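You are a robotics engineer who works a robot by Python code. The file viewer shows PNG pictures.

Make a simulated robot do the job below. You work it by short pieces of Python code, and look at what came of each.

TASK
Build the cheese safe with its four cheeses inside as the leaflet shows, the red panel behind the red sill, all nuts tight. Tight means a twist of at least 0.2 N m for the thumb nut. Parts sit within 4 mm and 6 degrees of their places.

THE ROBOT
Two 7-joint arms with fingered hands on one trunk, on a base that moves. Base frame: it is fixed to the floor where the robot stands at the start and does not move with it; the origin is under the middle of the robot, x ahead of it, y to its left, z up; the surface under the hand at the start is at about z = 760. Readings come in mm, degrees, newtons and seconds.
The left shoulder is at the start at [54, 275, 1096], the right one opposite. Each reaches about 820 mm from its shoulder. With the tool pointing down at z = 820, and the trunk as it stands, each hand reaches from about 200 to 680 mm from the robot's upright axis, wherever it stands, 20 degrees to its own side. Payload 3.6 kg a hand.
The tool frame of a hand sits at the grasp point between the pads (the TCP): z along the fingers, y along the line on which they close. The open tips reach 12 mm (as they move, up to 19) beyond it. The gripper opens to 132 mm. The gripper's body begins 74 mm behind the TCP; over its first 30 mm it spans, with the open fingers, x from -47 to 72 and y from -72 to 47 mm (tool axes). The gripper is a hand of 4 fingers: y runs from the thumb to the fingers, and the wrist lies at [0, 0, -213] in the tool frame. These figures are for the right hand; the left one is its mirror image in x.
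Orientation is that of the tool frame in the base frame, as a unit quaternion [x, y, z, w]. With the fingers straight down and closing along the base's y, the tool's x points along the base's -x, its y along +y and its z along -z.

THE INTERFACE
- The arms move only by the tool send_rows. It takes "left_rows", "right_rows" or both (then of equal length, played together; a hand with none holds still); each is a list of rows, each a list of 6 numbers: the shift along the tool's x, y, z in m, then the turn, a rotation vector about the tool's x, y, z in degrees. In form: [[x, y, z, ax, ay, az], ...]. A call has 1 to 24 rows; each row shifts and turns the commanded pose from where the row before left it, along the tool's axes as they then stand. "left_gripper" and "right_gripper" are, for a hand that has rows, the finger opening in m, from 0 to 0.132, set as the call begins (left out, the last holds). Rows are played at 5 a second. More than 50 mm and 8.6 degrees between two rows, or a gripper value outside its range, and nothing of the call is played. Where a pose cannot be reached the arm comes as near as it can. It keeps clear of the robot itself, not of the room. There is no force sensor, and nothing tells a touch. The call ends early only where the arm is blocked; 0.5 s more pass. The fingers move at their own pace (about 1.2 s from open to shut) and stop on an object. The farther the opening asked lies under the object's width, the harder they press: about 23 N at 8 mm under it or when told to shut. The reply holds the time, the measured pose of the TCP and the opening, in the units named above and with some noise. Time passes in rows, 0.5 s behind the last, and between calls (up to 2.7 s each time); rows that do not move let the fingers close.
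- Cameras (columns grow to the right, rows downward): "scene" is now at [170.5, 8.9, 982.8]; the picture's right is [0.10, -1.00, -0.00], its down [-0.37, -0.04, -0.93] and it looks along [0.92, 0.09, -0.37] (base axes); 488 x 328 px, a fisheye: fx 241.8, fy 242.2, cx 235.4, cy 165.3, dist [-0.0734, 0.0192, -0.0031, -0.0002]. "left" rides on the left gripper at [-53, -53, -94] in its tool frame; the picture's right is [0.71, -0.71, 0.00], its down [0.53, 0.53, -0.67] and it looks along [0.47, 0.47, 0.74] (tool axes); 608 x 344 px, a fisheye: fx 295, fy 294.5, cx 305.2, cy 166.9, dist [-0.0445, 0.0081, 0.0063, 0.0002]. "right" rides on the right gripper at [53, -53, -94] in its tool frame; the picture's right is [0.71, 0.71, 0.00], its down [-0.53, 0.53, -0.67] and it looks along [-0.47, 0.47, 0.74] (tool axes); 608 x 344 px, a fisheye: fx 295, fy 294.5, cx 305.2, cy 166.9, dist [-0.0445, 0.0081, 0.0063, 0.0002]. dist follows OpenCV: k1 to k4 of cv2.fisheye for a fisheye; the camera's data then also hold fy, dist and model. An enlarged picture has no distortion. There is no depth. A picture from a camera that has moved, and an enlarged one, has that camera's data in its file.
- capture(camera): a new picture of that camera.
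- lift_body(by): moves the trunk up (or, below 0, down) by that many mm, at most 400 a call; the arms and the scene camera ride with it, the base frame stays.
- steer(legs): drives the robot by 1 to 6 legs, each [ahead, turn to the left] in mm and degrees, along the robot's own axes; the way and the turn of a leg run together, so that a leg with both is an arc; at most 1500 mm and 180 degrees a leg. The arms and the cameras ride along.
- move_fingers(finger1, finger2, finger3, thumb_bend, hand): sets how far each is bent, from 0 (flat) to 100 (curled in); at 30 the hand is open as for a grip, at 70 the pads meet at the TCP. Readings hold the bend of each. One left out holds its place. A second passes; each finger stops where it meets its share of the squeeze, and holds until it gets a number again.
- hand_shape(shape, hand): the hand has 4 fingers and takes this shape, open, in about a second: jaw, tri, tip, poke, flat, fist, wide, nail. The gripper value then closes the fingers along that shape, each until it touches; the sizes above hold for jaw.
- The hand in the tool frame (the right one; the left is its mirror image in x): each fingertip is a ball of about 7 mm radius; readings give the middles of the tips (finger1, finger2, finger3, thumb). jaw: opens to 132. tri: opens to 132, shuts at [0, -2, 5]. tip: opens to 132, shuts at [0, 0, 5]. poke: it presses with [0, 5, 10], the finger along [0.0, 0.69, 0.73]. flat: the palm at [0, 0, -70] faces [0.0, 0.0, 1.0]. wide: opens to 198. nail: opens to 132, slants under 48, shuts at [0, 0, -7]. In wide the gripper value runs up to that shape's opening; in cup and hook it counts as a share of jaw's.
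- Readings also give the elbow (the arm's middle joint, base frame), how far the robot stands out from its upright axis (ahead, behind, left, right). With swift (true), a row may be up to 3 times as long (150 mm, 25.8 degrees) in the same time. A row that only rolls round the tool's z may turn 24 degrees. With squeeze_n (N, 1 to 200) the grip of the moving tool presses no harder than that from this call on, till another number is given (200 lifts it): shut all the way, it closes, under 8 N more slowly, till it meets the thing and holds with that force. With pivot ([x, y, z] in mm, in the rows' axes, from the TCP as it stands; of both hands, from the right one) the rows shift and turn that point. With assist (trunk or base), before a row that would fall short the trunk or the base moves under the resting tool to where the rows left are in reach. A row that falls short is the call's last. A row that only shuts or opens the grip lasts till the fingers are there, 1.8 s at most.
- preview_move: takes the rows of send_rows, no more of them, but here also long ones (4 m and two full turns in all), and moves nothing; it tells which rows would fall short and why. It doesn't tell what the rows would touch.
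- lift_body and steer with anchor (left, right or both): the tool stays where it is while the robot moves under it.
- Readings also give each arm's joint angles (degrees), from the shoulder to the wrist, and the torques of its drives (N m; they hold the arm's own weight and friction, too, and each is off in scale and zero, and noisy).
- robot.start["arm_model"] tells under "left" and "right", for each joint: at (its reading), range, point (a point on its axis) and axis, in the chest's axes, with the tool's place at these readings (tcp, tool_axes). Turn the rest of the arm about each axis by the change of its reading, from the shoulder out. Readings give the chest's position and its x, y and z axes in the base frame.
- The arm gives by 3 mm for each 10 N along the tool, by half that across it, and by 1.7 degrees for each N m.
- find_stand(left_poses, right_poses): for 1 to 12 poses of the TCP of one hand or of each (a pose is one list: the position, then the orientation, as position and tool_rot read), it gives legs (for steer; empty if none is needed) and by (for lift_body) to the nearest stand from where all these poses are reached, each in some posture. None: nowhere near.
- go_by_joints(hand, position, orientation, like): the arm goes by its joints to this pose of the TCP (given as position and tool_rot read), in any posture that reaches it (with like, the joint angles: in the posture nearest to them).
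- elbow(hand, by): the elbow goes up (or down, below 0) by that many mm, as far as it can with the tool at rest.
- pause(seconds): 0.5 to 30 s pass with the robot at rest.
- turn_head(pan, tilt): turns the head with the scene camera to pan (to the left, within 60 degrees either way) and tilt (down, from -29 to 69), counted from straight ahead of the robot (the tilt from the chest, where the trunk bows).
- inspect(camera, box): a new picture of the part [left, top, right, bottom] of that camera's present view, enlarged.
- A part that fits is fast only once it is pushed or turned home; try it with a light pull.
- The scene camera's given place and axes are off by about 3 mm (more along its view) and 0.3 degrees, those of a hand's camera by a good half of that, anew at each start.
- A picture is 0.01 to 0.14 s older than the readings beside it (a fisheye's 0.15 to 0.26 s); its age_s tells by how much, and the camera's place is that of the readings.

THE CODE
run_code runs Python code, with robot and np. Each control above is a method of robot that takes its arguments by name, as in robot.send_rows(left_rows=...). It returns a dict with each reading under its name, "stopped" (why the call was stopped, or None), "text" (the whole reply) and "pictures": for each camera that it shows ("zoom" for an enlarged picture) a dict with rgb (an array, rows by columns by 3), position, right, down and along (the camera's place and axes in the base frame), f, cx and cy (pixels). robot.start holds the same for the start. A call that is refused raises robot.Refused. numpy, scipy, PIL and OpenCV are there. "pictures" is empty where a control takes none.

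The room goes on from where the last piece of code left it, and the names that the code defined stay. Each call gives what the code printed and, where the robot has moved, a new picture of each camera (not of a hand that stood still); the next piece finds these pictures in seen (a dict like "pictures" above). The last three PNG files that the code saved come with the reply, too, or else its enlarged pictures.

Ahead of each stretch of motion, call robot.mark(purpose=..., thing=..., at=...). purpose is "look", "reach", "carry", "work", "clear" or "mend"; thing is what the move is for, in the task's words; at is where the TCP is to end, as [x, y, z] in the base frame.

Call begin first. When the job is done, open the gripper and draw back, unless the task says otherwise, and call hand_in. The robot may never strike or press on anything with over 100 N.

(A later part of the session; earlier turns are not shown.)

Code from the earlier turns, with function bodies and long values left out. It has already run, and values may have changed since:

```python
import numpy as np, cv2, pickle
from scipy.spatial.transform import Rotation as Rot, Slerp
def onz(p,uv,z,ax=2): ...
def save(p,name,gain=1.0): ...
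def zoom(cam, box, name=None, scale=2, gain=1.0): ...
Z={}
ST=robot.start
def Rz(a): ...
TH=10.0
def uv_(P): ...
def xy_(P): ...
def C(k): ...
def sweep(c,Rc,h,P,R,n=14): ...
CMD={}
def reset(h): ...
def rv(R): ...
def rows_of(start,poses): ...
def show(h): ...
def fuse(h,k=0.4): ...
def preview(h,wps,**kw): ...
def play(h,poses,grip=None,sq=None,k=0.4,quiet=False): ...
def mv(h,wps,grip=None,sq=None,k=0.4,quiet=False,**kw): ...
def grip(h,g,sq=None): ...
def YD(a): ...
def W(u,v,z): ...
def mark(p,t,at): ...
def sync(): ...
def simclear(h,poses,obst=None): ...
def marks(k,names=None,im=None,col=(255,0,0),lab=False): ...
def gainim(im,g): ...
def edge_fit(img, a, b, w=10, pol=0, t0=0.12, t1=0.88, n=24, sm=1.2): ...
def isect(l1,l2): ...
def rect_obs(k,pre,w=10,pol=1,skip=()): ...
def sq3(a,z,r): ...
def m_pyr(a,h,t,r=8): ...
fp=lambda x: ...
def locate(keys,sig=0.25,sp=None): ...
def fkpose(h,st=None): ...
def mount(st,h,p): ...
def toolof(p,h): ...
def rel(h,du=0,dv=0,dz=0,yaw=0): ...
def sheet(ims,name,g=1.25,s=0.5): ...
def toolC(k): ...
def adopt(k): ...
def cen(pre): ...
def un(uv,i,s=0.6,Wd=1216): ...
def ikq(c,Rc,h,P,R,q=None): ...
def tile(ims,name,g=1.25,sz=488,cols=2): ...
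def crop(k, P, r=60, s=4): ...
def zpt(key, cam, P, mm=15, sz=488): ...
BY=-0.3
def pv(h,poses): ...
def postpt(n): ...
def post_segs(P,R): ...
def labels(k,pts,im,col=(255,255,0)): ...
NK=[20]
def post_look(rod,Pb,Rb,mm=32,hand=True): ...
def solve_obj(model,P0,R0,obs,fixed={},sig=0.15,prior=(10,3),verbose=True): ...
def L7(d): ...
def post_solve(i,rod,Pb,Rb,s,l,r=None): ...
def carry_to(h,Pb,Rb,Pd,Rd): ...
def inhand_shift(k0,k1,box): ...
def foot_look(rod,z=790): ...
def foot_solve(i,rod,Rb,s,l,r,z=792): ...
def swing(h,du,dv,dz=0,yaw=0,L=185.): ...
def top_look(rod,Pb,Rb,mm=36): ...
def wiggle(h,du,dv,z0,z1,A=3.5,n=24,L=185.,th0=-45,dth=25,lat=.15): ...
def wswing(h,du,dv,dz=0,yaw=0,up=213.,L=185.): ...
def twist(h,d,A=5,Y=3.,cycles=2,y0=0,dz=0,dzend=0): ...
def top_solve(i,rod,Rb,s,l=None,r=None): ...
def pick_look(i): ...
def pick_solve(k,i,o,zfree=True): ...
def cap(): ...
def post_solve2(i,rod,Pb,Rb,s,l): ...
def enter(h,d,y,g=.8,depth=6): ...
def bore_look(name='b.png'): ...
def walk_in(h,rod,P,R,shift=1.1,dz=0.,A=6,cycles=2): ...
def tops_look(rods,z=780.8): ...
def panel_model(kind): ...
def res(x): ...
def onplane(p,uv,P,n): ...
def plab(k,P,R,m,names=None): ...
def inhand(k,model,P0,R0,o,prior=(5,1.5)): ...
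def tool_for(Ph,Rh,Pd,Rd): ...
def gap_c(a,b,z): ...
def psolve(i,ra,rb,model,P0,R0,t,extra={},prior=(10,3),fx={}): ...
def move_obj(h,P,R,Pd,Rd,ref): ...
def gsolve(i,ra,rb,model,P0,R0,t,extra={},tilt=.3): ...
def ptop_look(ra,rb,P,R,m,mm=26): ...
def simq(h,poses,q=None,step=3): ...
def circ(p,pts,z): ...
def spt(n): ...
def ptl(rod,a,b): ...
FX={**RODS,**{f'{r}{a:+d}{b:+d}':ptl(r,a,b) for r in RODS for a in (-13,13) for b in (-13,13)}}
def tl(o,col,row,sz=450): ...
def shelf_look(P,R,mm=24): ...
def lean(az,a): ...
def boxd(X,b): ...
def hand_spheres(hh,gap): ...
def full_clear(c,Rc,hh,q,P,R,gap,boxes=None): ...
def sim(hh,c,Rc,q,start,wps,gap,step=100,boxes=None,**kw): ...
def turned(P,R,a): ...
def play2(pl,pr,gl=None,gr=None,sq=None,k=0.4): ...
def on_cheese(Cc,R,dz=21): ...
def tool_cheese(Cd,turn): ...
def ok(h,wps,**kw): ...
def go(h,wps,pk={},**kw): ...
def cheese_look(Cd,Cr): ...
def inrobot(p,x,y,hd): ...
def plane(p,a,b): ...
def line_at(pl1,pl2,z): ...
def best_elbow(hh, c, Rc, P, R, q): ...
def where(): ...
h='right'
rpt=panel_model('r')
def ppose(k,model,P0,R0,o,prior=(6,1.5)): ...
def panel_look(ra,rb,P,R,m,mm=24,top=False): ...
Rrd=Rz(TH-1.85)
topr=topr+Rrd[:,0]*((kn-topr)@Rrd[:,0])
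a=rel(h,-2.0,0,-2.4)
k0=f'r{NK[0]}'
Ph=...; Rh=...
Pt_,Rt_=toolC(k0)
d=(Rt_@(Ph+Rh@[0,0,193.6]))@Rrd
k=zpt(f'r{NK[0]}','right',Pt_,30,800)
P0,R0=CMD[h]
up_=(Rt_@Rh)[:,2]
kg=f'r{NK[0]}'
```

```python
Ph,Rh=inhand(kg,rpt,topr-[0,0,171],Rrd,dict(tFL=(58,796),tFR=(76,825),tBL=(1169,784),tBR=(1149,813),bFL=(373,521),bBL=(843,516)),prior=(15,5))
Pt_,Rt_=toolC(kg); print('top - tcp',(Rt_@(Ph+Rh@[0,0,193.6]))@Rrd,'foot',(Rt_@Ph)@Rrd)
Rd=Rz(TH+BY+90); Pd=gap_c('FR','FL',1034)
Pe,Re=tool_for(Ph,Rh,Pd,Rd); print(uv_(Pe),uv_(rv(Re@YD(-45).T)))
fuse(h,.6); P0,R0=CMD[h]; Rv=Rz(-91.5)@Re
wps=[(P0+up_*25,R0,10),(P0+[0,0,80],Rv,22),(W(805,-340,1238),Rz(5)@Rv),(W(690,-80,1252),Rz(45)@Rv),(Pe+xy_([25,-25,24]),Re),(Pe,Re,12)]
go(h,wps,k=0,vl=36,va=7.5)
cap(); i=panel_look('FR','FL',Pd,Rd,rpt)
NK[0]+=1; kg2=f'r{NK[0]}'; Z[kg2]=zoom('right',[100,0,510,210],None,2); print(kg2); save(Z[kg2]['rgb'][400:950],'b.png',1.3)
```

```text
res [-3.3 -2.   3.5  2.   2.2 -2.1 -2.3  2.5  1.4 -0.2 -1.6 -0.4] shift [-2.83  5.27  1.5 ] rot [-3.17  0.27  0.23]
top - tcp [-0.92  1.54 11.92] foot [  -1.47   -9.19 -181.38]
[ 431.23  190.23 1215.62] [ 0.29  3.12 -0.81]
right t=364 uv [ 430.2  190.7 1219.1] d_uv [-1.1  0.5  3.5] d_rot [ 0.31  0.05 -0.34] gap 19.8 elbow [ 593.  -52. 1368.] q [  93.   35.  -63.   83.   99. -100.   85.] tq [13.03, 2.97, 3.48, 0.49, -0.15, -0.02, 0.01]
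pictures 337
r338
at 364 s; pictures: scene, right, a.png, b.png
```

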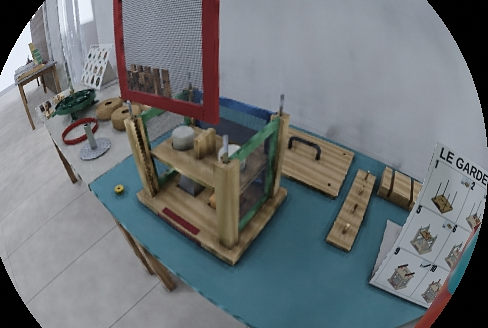

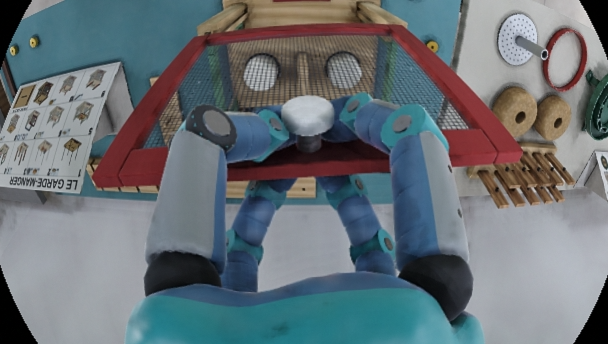

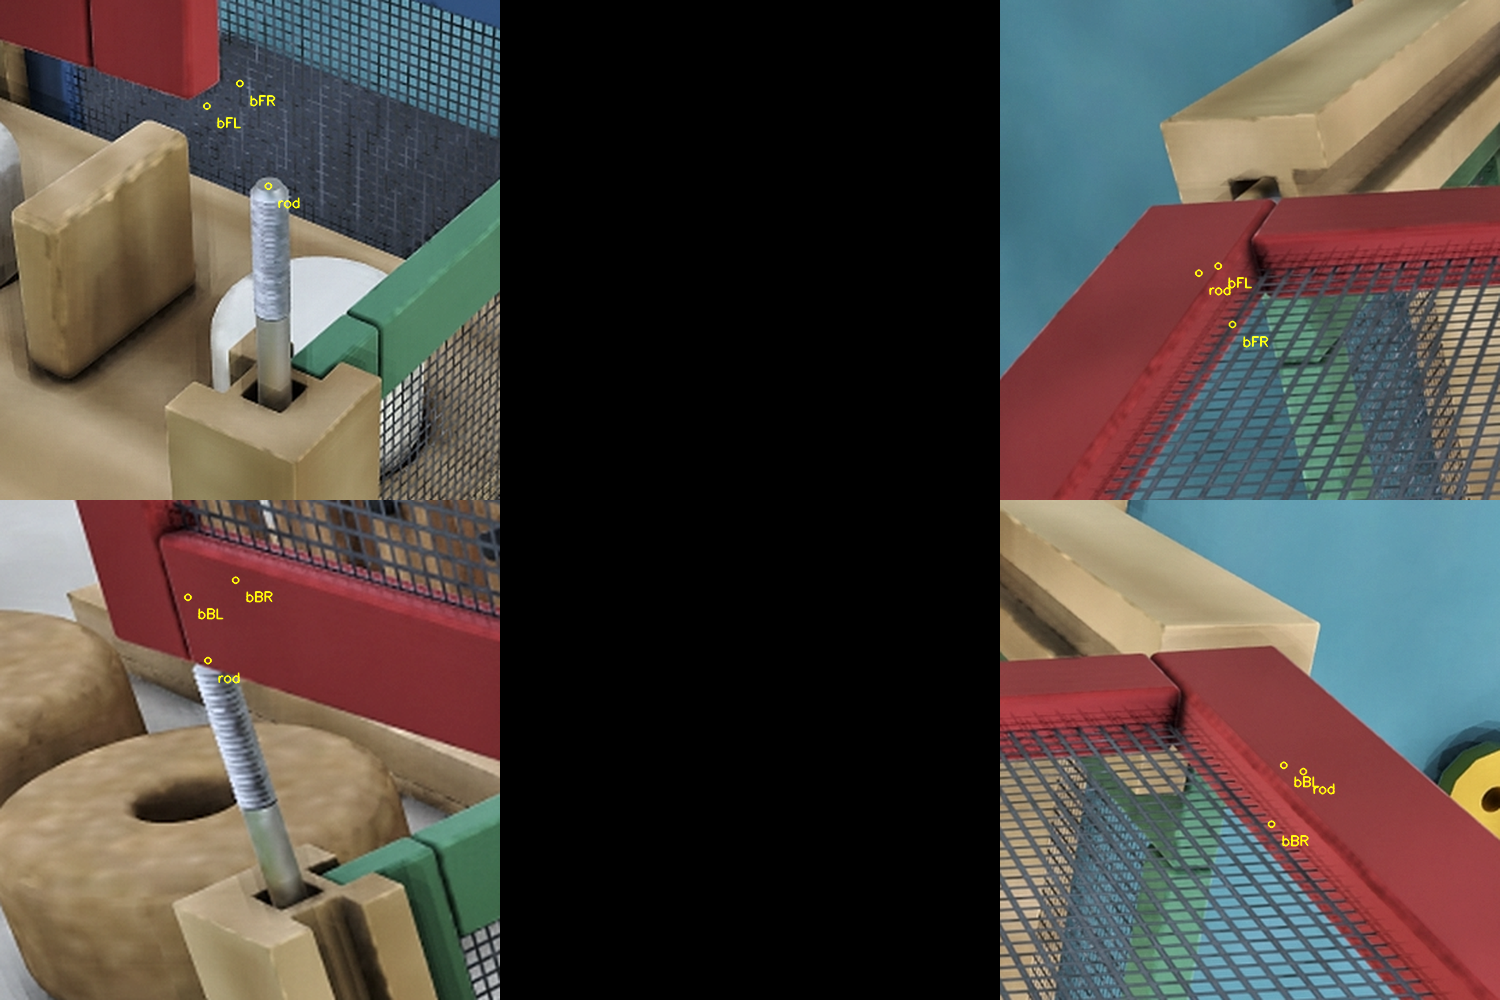

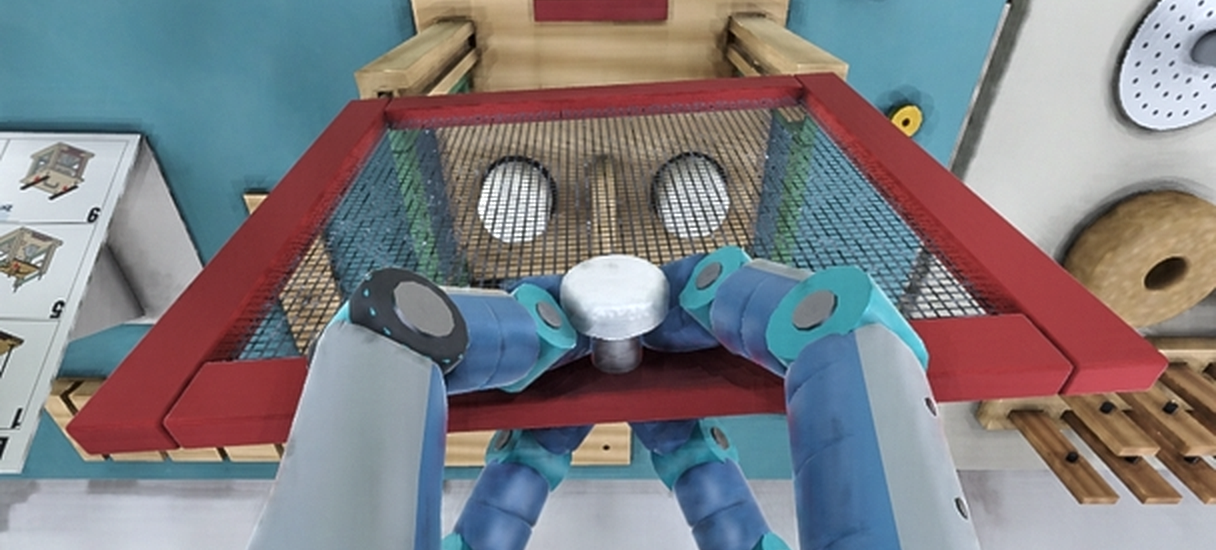

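```python
P,R,Pg,Rg=gsolve(337,'FR','FL',rpt,Pd+xy_([-10,0,3]),Rz(2.5)@lean(0,2.5)@Rd,[
 {'bFL':(189,99),'bFR':(219,82),'rod':(269,186),(-13,13):(165,408),(-13,-13):(293,461),(13,-13):(379,378)},None,
 {'bFL':(1151,207),(-13,-13):(1160,124),(-13,13):(1316,114)},
 {'bBL':(117,635),(-13,13):(174,903),(-13,-13):(283,940),(13,-13):(403,882)},None,
 {'bBL':(1273,646),(-13,13):(1320,624),(-13,-13):(1163,626)}],
 {'r338':dict(tFL=(66,830),tFR=(84,854),tBL=(1169,760),tBR=(1150,790))},tilt=4)
Pt_,Rt_=toolC('r338'); print('top - tcp',(P+R@[0,0,193.6]-Pt_)@Rg,ST['right_fingertips'])
```

```text
off>0.35: [('s337a', 'bFL', np.float64(0.36)), ('s337a', (-13, 13), np.float64(0.59)), ('s337a', (-13, -13), np.float64(0.36)), ('s337a', (13, -13), np.float64(0.37)), ('s337b', (-13, 13), np.float64(0.37)), ('s337b', (-13, -13), np.float64(1.93)), ('s337b', (13, -13), np.float64(0.68)), ('r338', 'tFL', np.float64(0.79)), ('r338', 'tFR', np.float64(0.96)), ('r338', 'tBL', np.float64(0.45)), ('r338', 'tBR', np.float64(0.48))]
post tops [-0.4  -0.02  2.17] [0.73 1.16 0.75]
 corner F (along, across, up) [-105.88    8.37   59.23]
 corner B (along, across, up) [97.71 15.48 53.08]
 centre uv [-11.97  -3.96  56.16] rot [-1.76  4.02  1.94] span 220.8
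top - tcp [ 0.35 -0.03 11.96] [[14.3, 0.1, 3.3], [0.2, 9.9, 1.9], [-9.5, -0.7, 1.3], [0.9, -11.8, 3.8]]
at 364 s; pictures: none, as the robot has not moved
```

```python
Pg=gap_c('FR','FL',980.8)+xy_([0,.3,0]); Rg=Rz(TH+BY+90)
a=move_obj(h,P,R,Pg+[0,0,48],Rg,Pt_); print(uv_(a[0]-CMD[h][0]))
go(h,[(*a,4)],k=0,va=1.6)
cap(); Pd=Pg+[0,0,48]; i=panel_look('FR','FL',Pd,Rg,rpt)
NK[0]+=1; kg2=f'r{NK[0]}'; Z[kg2]=zoom('right',[100,0,510,210],None,2); print(kg2); save(Z[kg2]['rgb'][400:950],'b.png',1.3)
```

```text
[-0.83 -2.11 -7.57]
right t=365 uv [ 430.9  188.3 1209.3] d_uv [0.5 0.2 1.3] d_rot [ 0.36 -0.03 -0.04] gap 20.3 elbow [ 590.  -54. 1371.] q [ 94.  36. -65.  87.  96. -98.  89.] tq [12.09, 2.3, 3.54, -0.17, -0.2, 0.01, -0.02]
pictures 339
r340
at 365 s; pictures: scene, right, a.png, b.png
```

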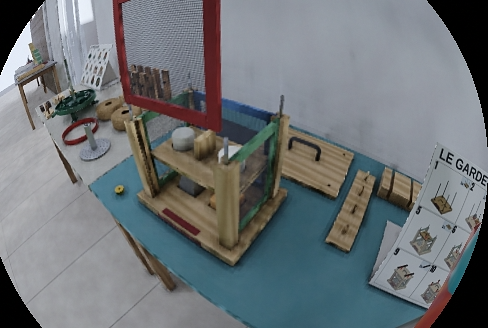

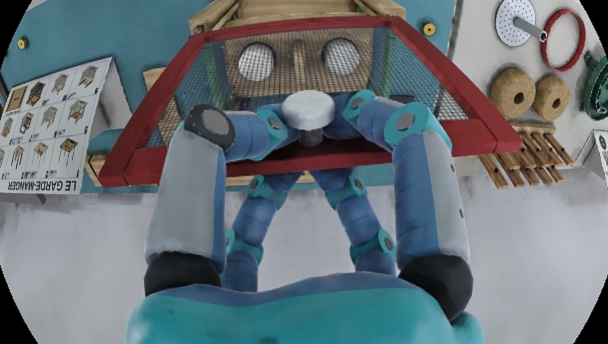

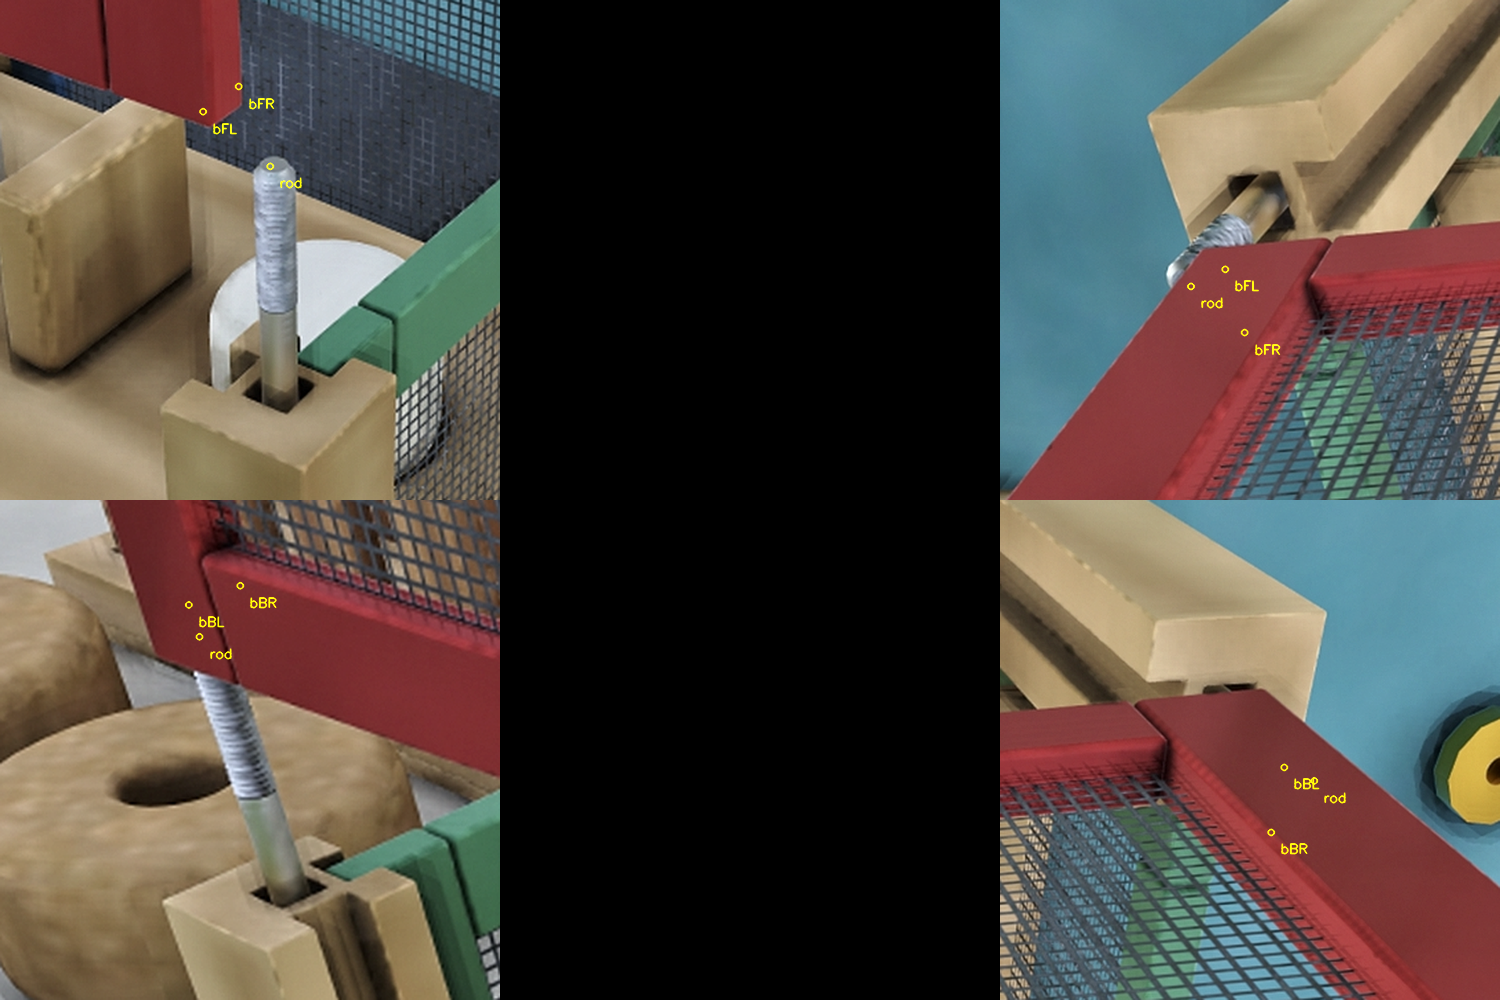

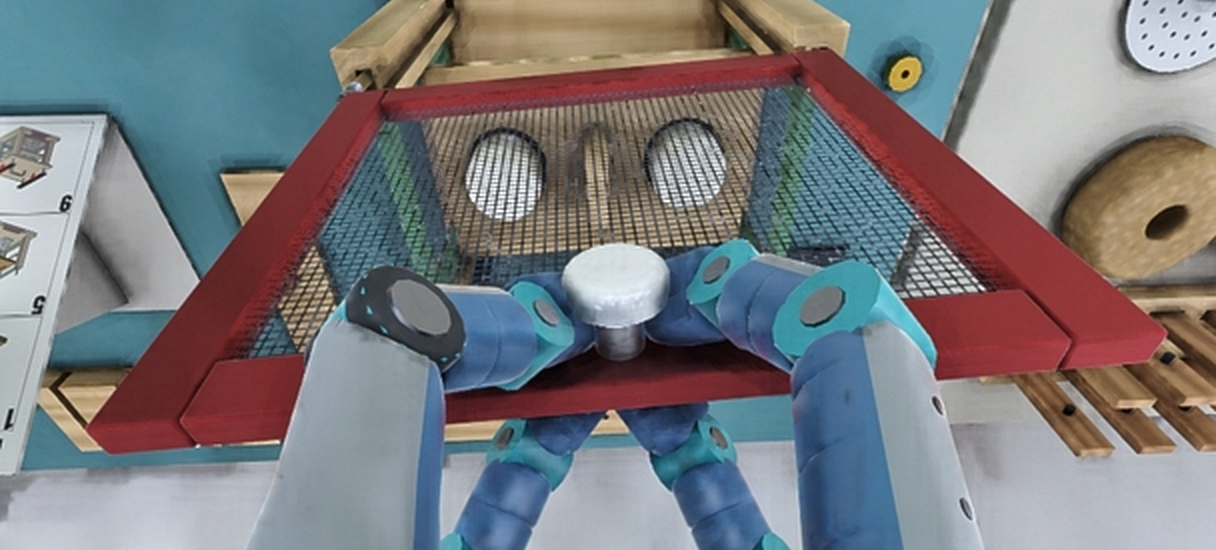

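```python
P,R,Pg_,Rg_=gsolve(339,'FR','FL',rpt,Pd+xy_([-4,0,-3]),Rz(2.5)@Rg,[
 {'bFL':(212,129),'bFR':(242,107),'rod':(275,165),(-13,13):(161,409),(-13,-13):(303,469),(13,-13):(395,377)},None,
 {'bFL':(1199,249),(-13,-13):(1147,116),(-13,13):(1319,100),(-4.85,13):(1337,160)},
 {'bBL':(155,657),(-13,13):(163,903),(13,-13):(414,877)},None,
 {'bBL':(1265,690),(-13,13):(1327,613),(-13,-13):(1154,621),(-4.85,-13):(1147,683)}],
 {'r340':dict(tFL=(86,828),tFR=(106,853),tBL=(1167,730),tBR=(1148,761))},tilt=4)
Pt_,Rt_=toolC('r340'); print('top - tcp',(P+R@[0,0,193.6]-Pt_)@Rg,ST['right_fingertips'],ST['right_bend'])
tips={str(j+1):Pt_+Rt_@np.array(t) for j,t in enumerate(ST['right_fingertips'])}
print({n:((X-P)@R-[0,0,193.6]).round(1).tolist() for n,X in tips.items()})
NK[0]+=1; k1=zpt(f'r{NK[0]}','right',Pt_,30,750)
save(labels(k1,tips,Z[k1]['rgb'].copy()),'a.png',1.5)
```

```text
off>0.35: [('s339a', 'bFR', np.float64(0.39)), ('s339a', (-13, 13), np.float64(0.46)), ('s339a', (13, -13), np.float64(0.54)), ('r339a', 'bFL', np.float64(0.39)), ('s339b', (-13, 13), np.float64(0.42)), ('s339b', (13, -13), np.float64(0.65)), ('r340', 'tFL', np.float64(0.75)), ('r340', 'tFR', np.float64(0.55)), ('r340', 'tBL', np.float64(0.46))]
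post tops [-0.72 -0.31  2.17] [0.21 0.69 0.12]
 corner F (along, across, up) [-104.37    2.28   47.27]
 corner B (along, across, up) [99.28  9.43 44.48]
 centre uv [-5.87 -2.49 45.88] rot [-0.8   1.38  2.  ] span 220.6
top - tcp [1.15 1.5  8.61] [[16.3, 0.2, 4.3], [0.4, 9.4, 1.6], [-9.0, -0.5, 1.6], [0.9, -11.8, 3.8]] [65.0, 71.0, 70.0, 65.0]
{'1': [11.6, 8.7, -12.6], '2': [5.5, -8.5, -9.5], '3': [-8.1, -7.3, -10.3], '4': [-7.9, 7.6, -13.2]}
at 365 s; pictures: a.png
```

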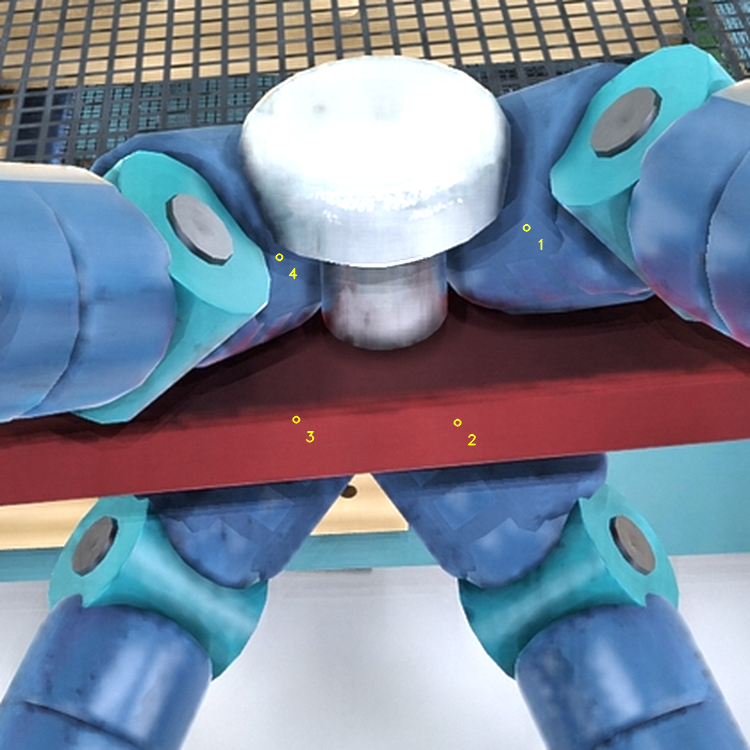

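```python
import inspect as _i
print(CMD['right'][0], uv_(CMD['right'][0]), Pt_, uv_(P), uv_(Pg))
print({k:v for k,v in ST.items() if k not in ('text',)})
print([ (n,rpt(n)) for n in ['tFM','tFL','tFR','bFM','bBM','bBL']])
print(FX)
```

```text
[ 391.19  260.   1208.05] [ 430.4   188.12 1208.05] [ 391.03  260.46 1211.59] [ 424.21  186.99 1026.68] [430.34 189.58 980.8 ]
{'stopped': None, 'clock': 365.0, 'left_position': [8.2, 221.9, 1088.5], 'left_tool_rot': [0.95, -0.312, 0.0, 0.001], 'left_finger_gap': 56.9, 'left_shape': 'jaw', 'left_bend': [53.0, 53.0, 53.0, 53.0], 'left_fingertips': [[-35.2, -0.1, 5.5], [-0.3, 34.6, 4.8], [34.9, 0.1, 4.9], [0.3, -35.2, 4.5]], 'left_joint angles': [43.8, 65.4, -36.2, 138.7, -94.4, 104.8, 59.6], 'left_joint torques': [10.76, 5.13, 5.07, 0.0, 0.15, -0.01, 0.18], 'left_elbow': [-270.6, 221.2, 1233.3], 'right_position': [391.6, 260.3, 1209.3], 'right_tool_rot': [0.321, 0.947, 0.023, -0.003], 'right_finger_gap': 20.3, 'right_shape': 'jaw', 'right_bend': [65.0, 71.0, 70.0, 65.0], 'right_fingertips': [[16.3, 0.2, 4.3], [0.4, 9.4, 1.6], [-9.0, -0.5, 1.6], [0.9, -11.8, 3.8]], 'right_joint angles': [93.9, 35.5, -65.3, 86.8, 95.9, -98.5, 88.6], 'right_joint torques': [12.09, 2.3, 3.54, -0.17, -0.2, 0.01, -0.02], 'right_elbow': [590.2, 49.2, 1371.3], 'trunk travel left (down, up)': [-574.0, 102.0], 'robot x, y, heading': [158.4, -153.3, 69.7], 'stands out': [519.0, 250.0, 605.0, 400.0], 'chest position': [159.4, -154.4, 1297.5], 'chest axes': [[0.3456, 0.9384, -0.0033], [-0.9384, 0.3456, 0.0001], [0.0012, 0.0031, 1.0]], 'head pan, tilt': [-25.1, 39.9], 'pictures': {'scene': {'position': array([170.5,   8.9, 982.8]), 'right': array([ 0.1, -1. , -0. ]), 'down': array([-0.37, -0.04, -0.93]), 'along': array([ 0.92,  0.09, -0.37]), 'f': 241.8, 'cx':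 235.4, 'cy': 165.3, 'fy': 242.2, 'dist': array([-0.07,  0.02, -0.  , -0.  ]), 'model': 'fisheye', 'age_s': 0.218, 'rgb': array([[[0, 0, 0],
        [0, 0, 0],
        [1, 0, 0],
        ...,
        [0, 0, 1],
        [1, 0, 0],
        [1, 0, 0]],

       [[0, 0, 1],
        [0, 0, 0],
        [1, 1, 1],
        ...,
        [0, 0, 0],
        [0, 0, 0],
        [1, 1, 1]],

       [[1, 1, 2],
        [0, 0, 0],
        [1, 0, 0],
        ...,
        [0, 0, 0],
        [0, 0, 0],
        [0, 0, 0]],

       ...,

       [[0, 0, 0],
        [0, 1, 0],
        [1, 1, 1],
        ...,
        [1, 0, 0],
        [0, 0, 0],
        [0, 0, 1]],

       [[0, 0, 1],
        [0, 0, 0],
        [0, 0, 0],
        ...,
        [1, 0, 0],
        [0, 0, 0],
        [0, 0, 0]],

       [[1, 0, 1],
        [0, 0, 0],
        [0, 0, 0],
        ...,
        [1, 1, 0],
        [0, 0, 0],
        [0, 0, 0]]], shape=(328, 488, 3), dtype=uint8)}, 'right': {'position': array([ 473.7, -295.2, 1114.5]), 'right': array([-0.71,  0.71,  0.  ]), 'down': array([0.53, 0.53, 0.67]), 'along': array([ 0.47,  0.47, -0.74]), 'f': 295.0, 'cx': 305.2, 'cy': 166.9, 'fy': 294.5, 'dist': array([-0.04,  0.01,  0.01,  0.  ]), 'model': 'fisheye', 'age_s': 0.224, 'rgb': array([[[0, 1, 1],
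        [0, 0, 0],
        [0, 0, 0],
        ...,
        [0, 0, 0],
        [0, 1, 1],
        [0, 1, 1]],

       [[0, 0, 0],
        [0, 0, 0],
        [0, 0, 0],
        ...,
        [1, 0, 0],
        [0, 0, 0],
        [0, 0, 0]],

       [[0, 1, 1],
        [0, 0, 0],
        [0, 0, 0],
        ...,
        [0, 0, 0],
        [0, 0, 0],
        [0, 0, 0]],

       ...,

       [[1, 0, 0],
        [0, 0, 0],
        [1, 0, 0],
        ...,
        [0, 0, 0],
        [1, 1, 1],
        [0, 0, 0]],

       [[0, 0, 0],
        [0, 1, 0],
        [0, 1, 0],
        ...,
        [0, 0, 0],
        [0, 0, 0],
        [0, 0, 0]],

       [[0, 0, 0],
        [0, 1, 0],
        [1, 2, 0],
        ...,
        [0, 0, 0],
        [0, 0, 0],
        [0, 1, 0]]], shape=(344, 608, 3), dtype=uint8)}, 'left': {'position': array([ 547.8,  105. , 1208. ]), 'right': array([-0.71, -0.71,  0.  ]), 'down': array([-0.53,  0.53,  0.67]), 'along': array([-0.47,  0.47, -0.74]), 'f': 295.0, 'cx': 305.2, 'cy': 166.9, 'fy': 294.5, 'dist': array([-0.04,  0.01,  0.01,  0.  ]), 'model': 'fisheye', 'age_s': 0.217, 'rgb': array([[[0, 0, 0],
        [0, 0, 0],
        [0, 0, 0],
        ...,
        [0, 0, 1],
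        [0, 0, 0],
        [1, 1, 1]],

       [[0, 0, 0],
        [0, 0, 0],
        [0, 0, 0],
        ...,
        [0, 1, 0],
        [0, 0, 0],
        [1, 0, 0]],

       [[0, 0, 0],
        [0, 0, 0],
        [0, 0, 0],
        ...,
        [0, 1, 0],
        [0, 0, 0],
        [1, 1, 0]],

       ...,

       [[1, 1, 1],
        [0, 0, 0],
        [1, 1, 0],
        ...,
        [0, 1, 0],
        [1, 2, 1],
        [0, 1, 0]],

       [[0, 0, 0],
        [0, 0, 0],
        [1, 0, 1],
        ...,
        [0, 1, 0],
        [1, 2, 0],
        [0, 1, 0]],

       [[0, 0, 0],
        [1, 0, 1],
        [0, 0, 0],
        ...,
        [0, 0, 0],
        [0, 0, 0],
        [0, 2, 0]]], shape=(344, 608, 3), dtype=uint8)}}, 'arm_model': {'left': {'at': [105.51, 44.79, -57.81, 75.56, -76.53, 114.79, -31.04], 'range': [[-66.0, 170.0], [-23.0, 147.0], [-147.0, 147.0], [2.0, 144.0], [-164.0, 164.0], [-115.0, 115.0], [-172.0, 172.0]], 'point': [[18.7, 214.6, 1.4], [38.1, 275.1, 25.8], [118.0, 310.0, 59.9], [311.2, 365.1, 150.2], [374.2, 310.5, 199.2], [460.4, 158.2, 287.0], [463.9, 158.2, 232.1]], 'axis': [[0.0003, -0.9553, -0.2955], [-0.2685, -0.2847, 0.9202], [-0.8535, -0.3726, -0.3643], [0.4651, -0.2295, -0.855], [-0.4404, 0.7779, -0.4484], [0.8551, 0.5155, 0.0545], [-0.0637, 0.0001, 0.998]], 'slides': [False, False, False, False, False, False, False], 'tcp': [474.0, 158.1, 74.5], 'tool_axes': [[-0.998, 0.0001, -0.0637], [0.0001, 1.0, -0.0001], [0.0637, -0.0001, -0.998]]}, 'right': {'at': [85.45, 49.22, -45.95, 80.72, 88.1, -115.21, -41.04], 'range': [[-66.0, 170.0], [-23.0, 147.0], [-147.0, 147.0], [2.0, 144.0], [-164.0, 164.0], [-115.0, 115.0], [-172.0, 172.0]], 'point': [[18.7, -214.6, 1.4], [38.7, -277.1, 19.2], [117.8, -326.4, 27.9], [315.1, -418.7, 61.5], [389.4, -374.6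, 104.7], [500.1, -240.9, 195.4], [503.6, -240.9, 140.5]], 'axis': [[-0.0003, -0.9553, 0.2955], [-0.0782, -0.2946, -0.9524], [0.845, -0.5265, 0.0935], [-0.3116, -0.3427, 0.8863], [0.5653, 0.6829, 0.4628], [0.753, -0.6562, 0.0485], [0.0639, -0.0005, -0.998]], 'slides': [False, False, False, False, False, False, False], 'tcp': [513.7, -241.0, -17.1], 'tool_axes': [[-0.998, -0.0005, -0.0639], [-0.0005, 1.0, -0.0005], [0.0639, -0.0005, -0.998]]}}, "left joints allow a turn about the tool's z of": [230.0, -110.0], "right joints allow a turn about the tool's z of": [80.0, -260.0], 'left hand out of reach, approached as far as the arm can': 'row 4 (row 4: joint 4 at its end (1 is at the shoulder); short by 16.0 mm and 6.0 degrees)'}
[('tFM', array([-101.9,    0. ,  193.6])), ('tFL', array([-101.9,    4. ,  193.6])), ('tFR', array([-101.9,   -4. ,  193.6])), ('bFM', array([-101.9,    0. ,    0. ])), ('bBM', array([101.9,   0. ,   0. ])), ('bBL', array([101.9,   4. ,   0. ]))]
{'FR': array([ 409.46,  152.91, 1020.85]), 'BR': array([ 566.89,  179.57, 1020.88]), 'FL': array([ 372.41,  369.37, 1020.94]), 'BL': array([ 530.08,  396.16, 1020.88]), 'FR-13-13': array([398.63, 137.93, 980.8 ]), 'FR-13+13': array([394.25, 163.55, 980.8 ]), 'FR+13-13': array([424.26, 142.31, 980.8 ]), 'FR+13+13': array([419.88, 167.93, 980.8 ]), 'BR-13-13': array([555.9 , 164.03, 980.8 ]), 'BR-13+13': array([551.52, 189.66, 980.8 ]), 'BR+13-13': array([581.53, 168.41, 980.8 ]), 'BR+13+13': array([577.15, 194.04, 980.8 ]), 'FL-13-13': array([361.88, 354.62, 980.8 ]), 'FL-13+13': array([357.5 , 380.25, 980.8 ]), 'FL+13-13': array([387.51, 359.  , 980.8 ]), 'FL+13+13': array([383.13, 384.63, 980.8 ]), 'BL-13-13': array([519.42, 381.51, 980.8 ]), 'BL-13+13': array([515.04, 407.14, 980.8 ]), 'BL+13-13': array([545.05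, 385.89, 980.8 ]), 'BL+13+13': array([540.67, 411.52, 980.8 ])}
at 365 s; pictures: none, as the robot has not moved
```

```python
h='right'
Pd=Pg+[0,0,46]
T=move_obj(h,P,R,Pd,Rg,Pt_)
print(uv_(T[0]),uv_(T[0]-CMD[h][0]))
mark('carry','red panel',T[0])
go(h,[T],vl=20,va=3)
cap()
i=panel_look('FR','FL',Pd,Rg,rpt,mm=22)
```

```text
[ 432.08  188.01 1208.27] [ 1.69 -0.1   0.22]
right t=366 uv [ 432.   188.4 1209.9] d_uv [-0.1  0.4  1.6] d_rot [0.41 0.26 0.24] gap 20.2 elbow [ 594.  -52. 1374.] q [ 94.  36. -66.  88.  95. -98.  91.] tq [12.79, 2.62, 3.49, -0.2, -0.21, -0.03, -0.02]
pictures 342
at 366 s; pictures: scene, a.png
```

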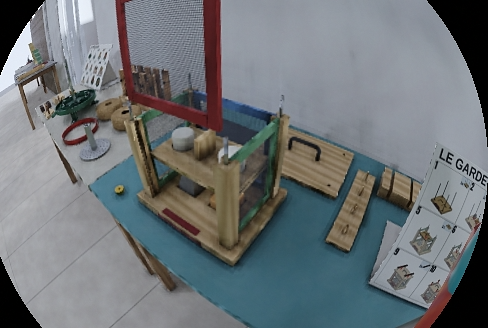

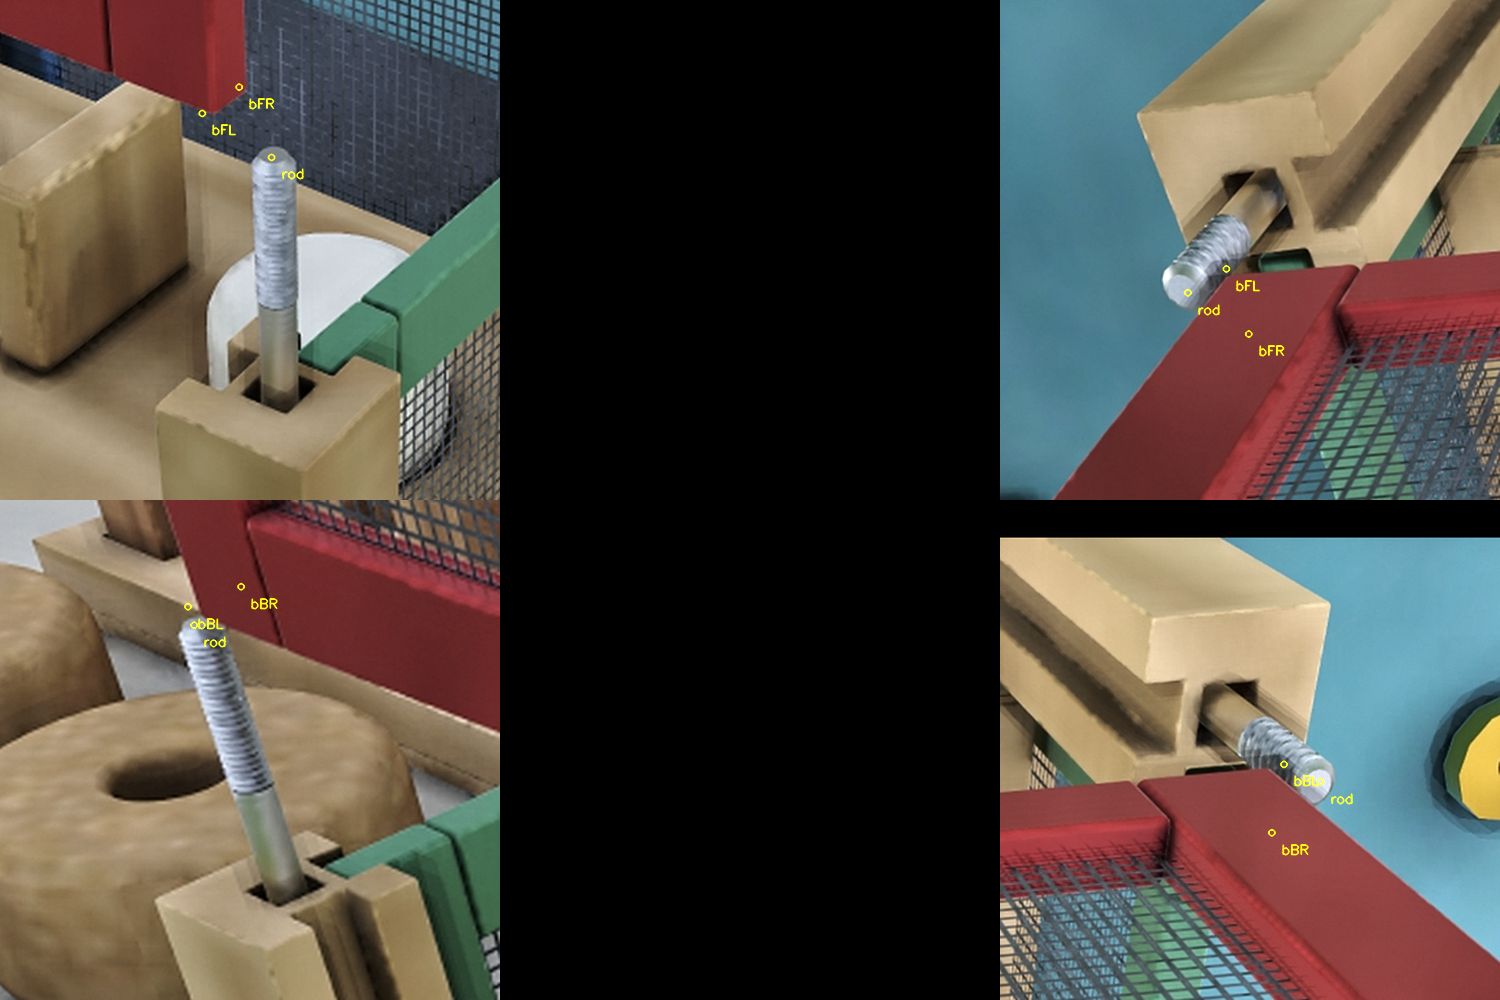

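```python
P,R,Pg,Rg=gsolve(342,'FR','FL',rpt,Pd,Rg,[
{'bFL':(213,114),'bFR':(246,91),'rod':(273,155),(-13,-13):(305,472),(-13,13):(156,410),(13,-13):(400,373)},None,
{'bFL':(1227,272),'rod':(1181,282),(-13,-13):(1138,115),(-13,13):(1313,95)},
{'rod':(203,628),(-13,13):(157,903),(-13,-13):(283,936)},None,
{'bBL':(1270,769),'rod':(1320,784),(-13,-13):(1153,617),(-13,13):(1329,604)}],tilt=.6)
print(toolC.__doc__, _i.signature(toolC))
Pt_=toolC('r342a')[0]; print(uv_(Pt_))
```

```text
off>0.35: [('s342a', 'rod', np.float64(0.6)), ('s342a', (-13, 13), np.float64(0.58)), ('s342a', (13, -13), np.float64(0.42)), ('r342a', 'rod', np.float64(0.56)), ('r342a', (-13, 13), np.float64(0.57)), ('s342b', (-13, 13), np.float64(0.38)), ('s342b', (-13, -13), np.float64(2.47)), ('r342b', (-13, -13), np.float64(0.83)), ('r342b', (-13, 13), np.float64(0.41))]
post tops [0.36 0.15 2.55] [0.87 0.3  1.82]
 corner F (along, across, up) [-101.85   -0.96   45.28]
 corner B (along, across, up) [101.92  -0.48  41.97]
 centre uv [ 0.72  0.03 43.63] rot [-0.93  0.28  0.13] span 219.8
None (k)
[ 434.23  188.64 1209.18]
at 366 s; pictures: none, as the robot has not moved
```

```python
Pd=Pg+[0,0,7]
Rhalf=Rot.from_rotvec(np.radians(rv(R@Rg.T))*0.4).as_matrix()@Rg
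T=move_obj(h,P,R,Pd,Rhalf,Pt_)
print(uv_(T[0]),uv_(T[0]-CMD[h][0]))
mark('carry','red panel',T[0])
go(h,[T],vl=20,va=3)
cap()
i=panel_look('FR','FL',Pd,Rg,rpt,mm=20)
```

```text
[ 430.79  186.36 1172.28] [ -1.26  -1.83 -36.64]
right t=367 uv [ 430.8  186.5 1173. ] d_uv [0.  0.2 0.7] d_rot [-0.08 -0.19 -0.26] gap 19.4 elbow [ 597.  -51. 1354.] q [ 91.  35. -68.  91.  92. -96.  93.] tq [12.59, 2.33, 3.42, -0.03, -0.28, 0.08, -0.04]
pictures 343
at 367 s; pictures: scene, right, a.png
```

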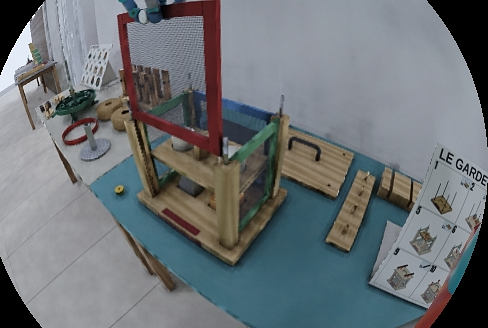

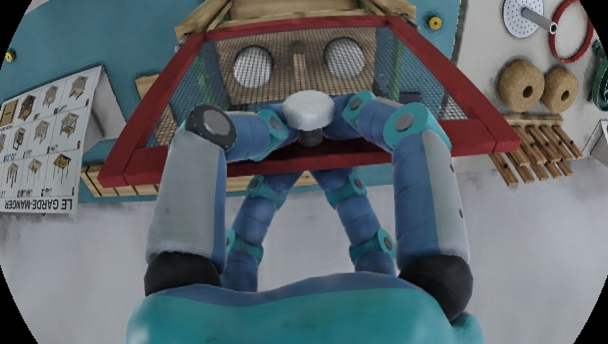

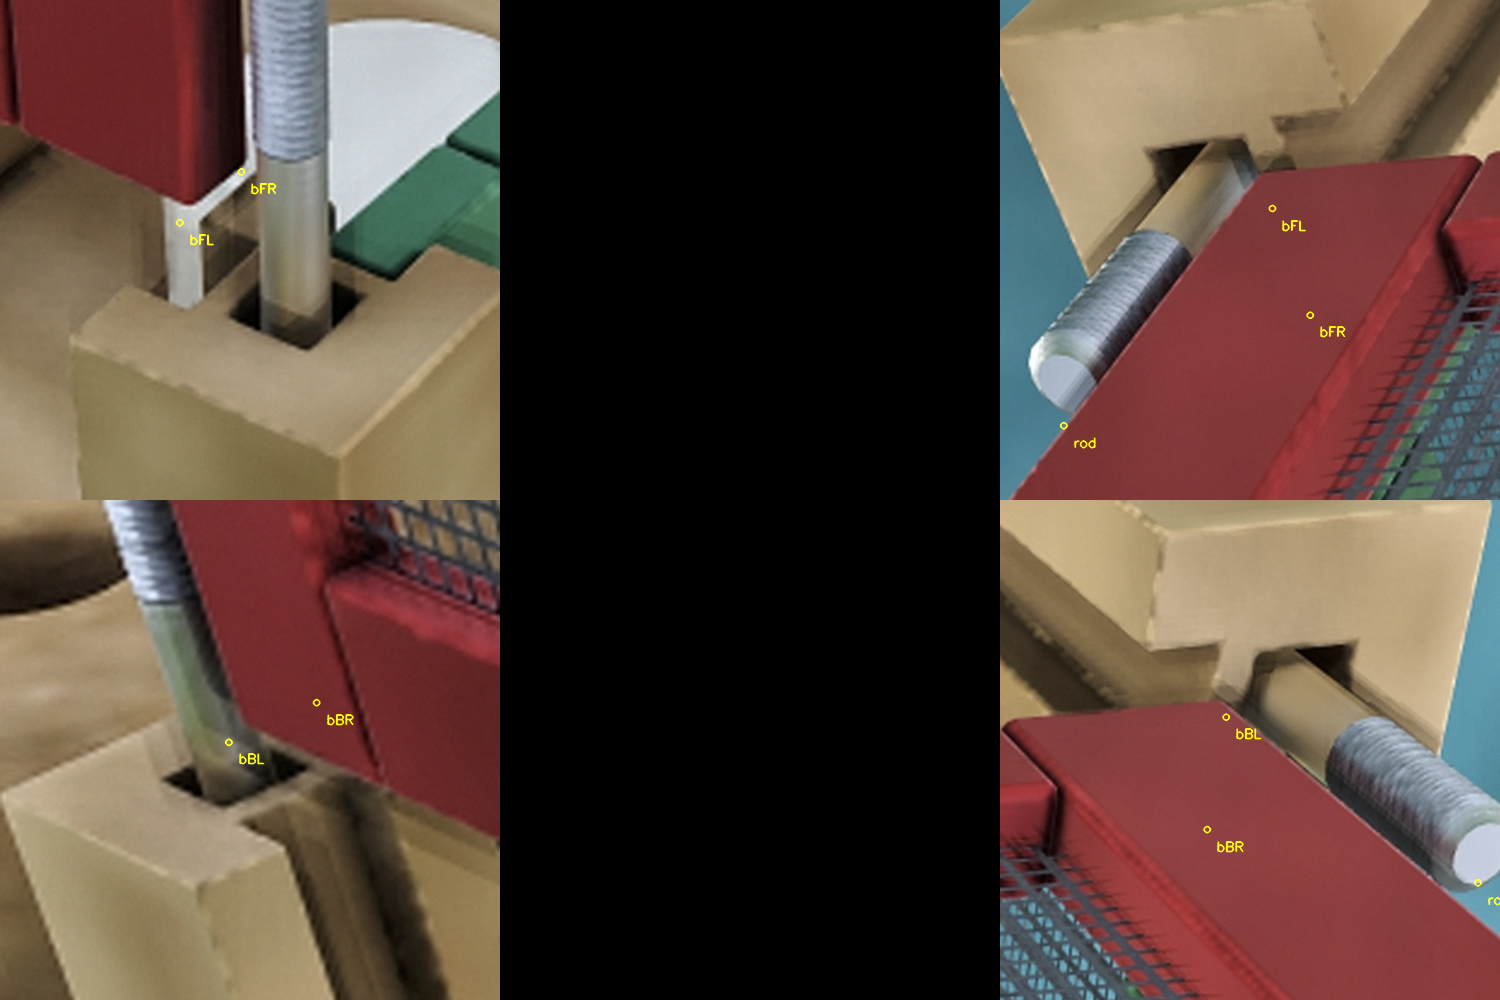

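```python
P,R,Pg,Rg=gsolve(343,'FR','FL',rpt,Pd,Rg,[
{'bFL':(188,206),'bFR':(247,157),(-13,-13):(339,458),(-13,13):(70,342),(-4.6,13):(127,287)},None,
{'bFL':(1261,172),'rod':(1066,381),(-13,13):(1306,0),(-4.6,13):(1344,108),(-4.6,7):(1272,117)},
{'bBL':(243,723),(-13,13):(3,793),(-13,-13):(197,887),(-4.6,-13):(283,846),(-4.6,-7):(236,821)},None,
{'bBL':(1222,701),'rod':(1481,853),(-13,-13):(1163,533),(-13,13):(1492,501),(-4.6,-13):(1148,650),(-4.6,-7):(1228,641)}],tilt=.6)
Pt_=toolC('r343a')[0]; print(uv_(Pt_))
```

```text
off>0.35: [('r343a', (-13, 13), np.float64(0.53)), ('s343b', (-13, 13), np.float64(0.47)), ('r343b', (-13, 13), np.float64(0.39)), ('r343b', (-4.6, -7), np.float64(0.58))]
post tops [-0.39 -0.26  1.99] [ 0.3   0.76 -0.45]
 corner F (along, across, up) [-102.61   -0.35    9.17]
 corner B (along, across, up) [101.19  -1.07   8.55]
 centre uv [ 0.7  -0.72  8.86] rot [-0.17  0.06 -0.2 ] span 220.6
[ 432.7   187.24 1174.24]
at 367 s; pictures: none, as the robot has not moved
```

```python
Pd=Pg+[0,0,2.5]+xy_([-0.1,0,0])
T=move_obj(h,P,R,Pd,Rg,Pt_)
print(uv_(T[0]),uv_(T[0]-CMD[h][0]))
go(h,[T],vl=10,va=3,k=0)
cap()
i=panel_look('FR','FL',Pd,Rg,rpt,mm=20)
```

```text
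[ 429.82  186.59 1166.2 ] [-0.98  0.16 -6.37]
right t=367 uv [ 430.6  188.7 1167.1] d_uv [0.8 2.1 0.9] d_rot [ 0.33 -0.25  0.12] gap 20.4 elbow [ 600.  -54. 1346.] q [ 90.  36. -68.  92.  91. -95.  93.] tq [12.19, 2.67, 3.76, 0.48, -0.29, 0.12, -0.03]
pictures 344
at 367 s; pictures: scene, right, a.png
```

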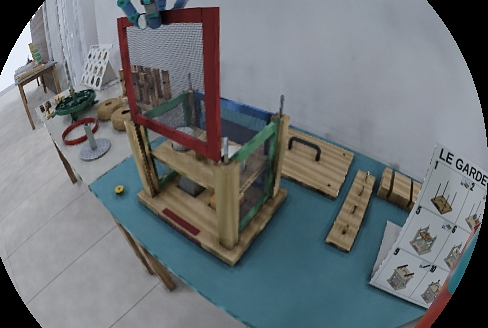

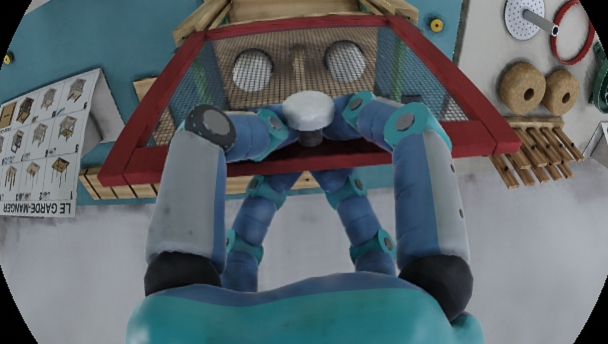

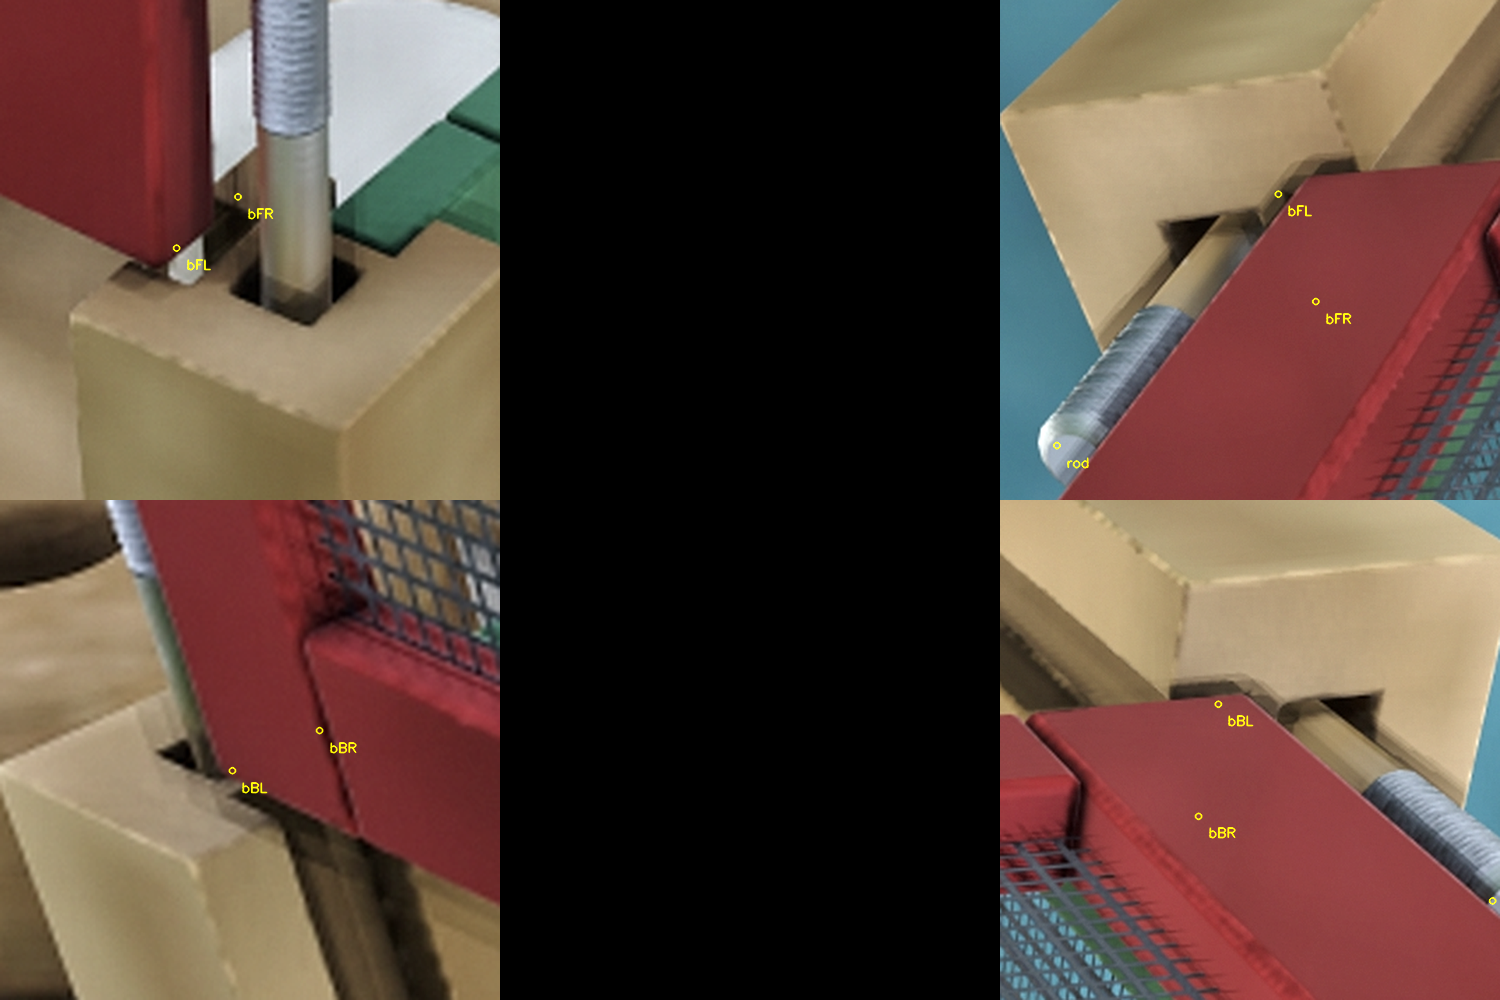

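```python
P,R,Pg,Rg=gsolve(344,'FR','FL',rpt,Pd,Rg,[
{'bFL':(156,268),'bFR':(213,217),(-13,-13):(339,431),(-13,13):(70,316),(-4.6,13):(128,262)},None,
{'bFL':(1307,177),'rod':(1075,450),(-13,-13):(1002,115),(-13,13):(1322,71)},
{'bBL':(218,769),(-13,13):(-2,768),(-13,-13):(192,863),(-4.6,-13):(278,822)},None,
{'bBL':(1245,695),(-13,-13):(1186,585),(-13,13):(1512,552)}],tilt=.6)
Pt_=toolC('r344a')[0]; print(uv_(Pt_))
```

```text
off>0.35: [('r344a', (-13, -13), np.float64(0.42)), ('s344b', (-4.6, -13), np.float64(0.44))]
post tops [0.74 0.49 2.25] [ 1.06  1.35 -0.41]
 corner F (along, across, up) [-101.26    2.7     1.87]
 corner B (along, across, up) [102.53   1.76   3.36]
 centre uv [-2.23  0.65  2.61] rot [ 0.42  0.01 -0.26] span 220.5
[ 430.96  186.24 1168.15]
at 367 s; pictures: none, as the robot has not moved
```

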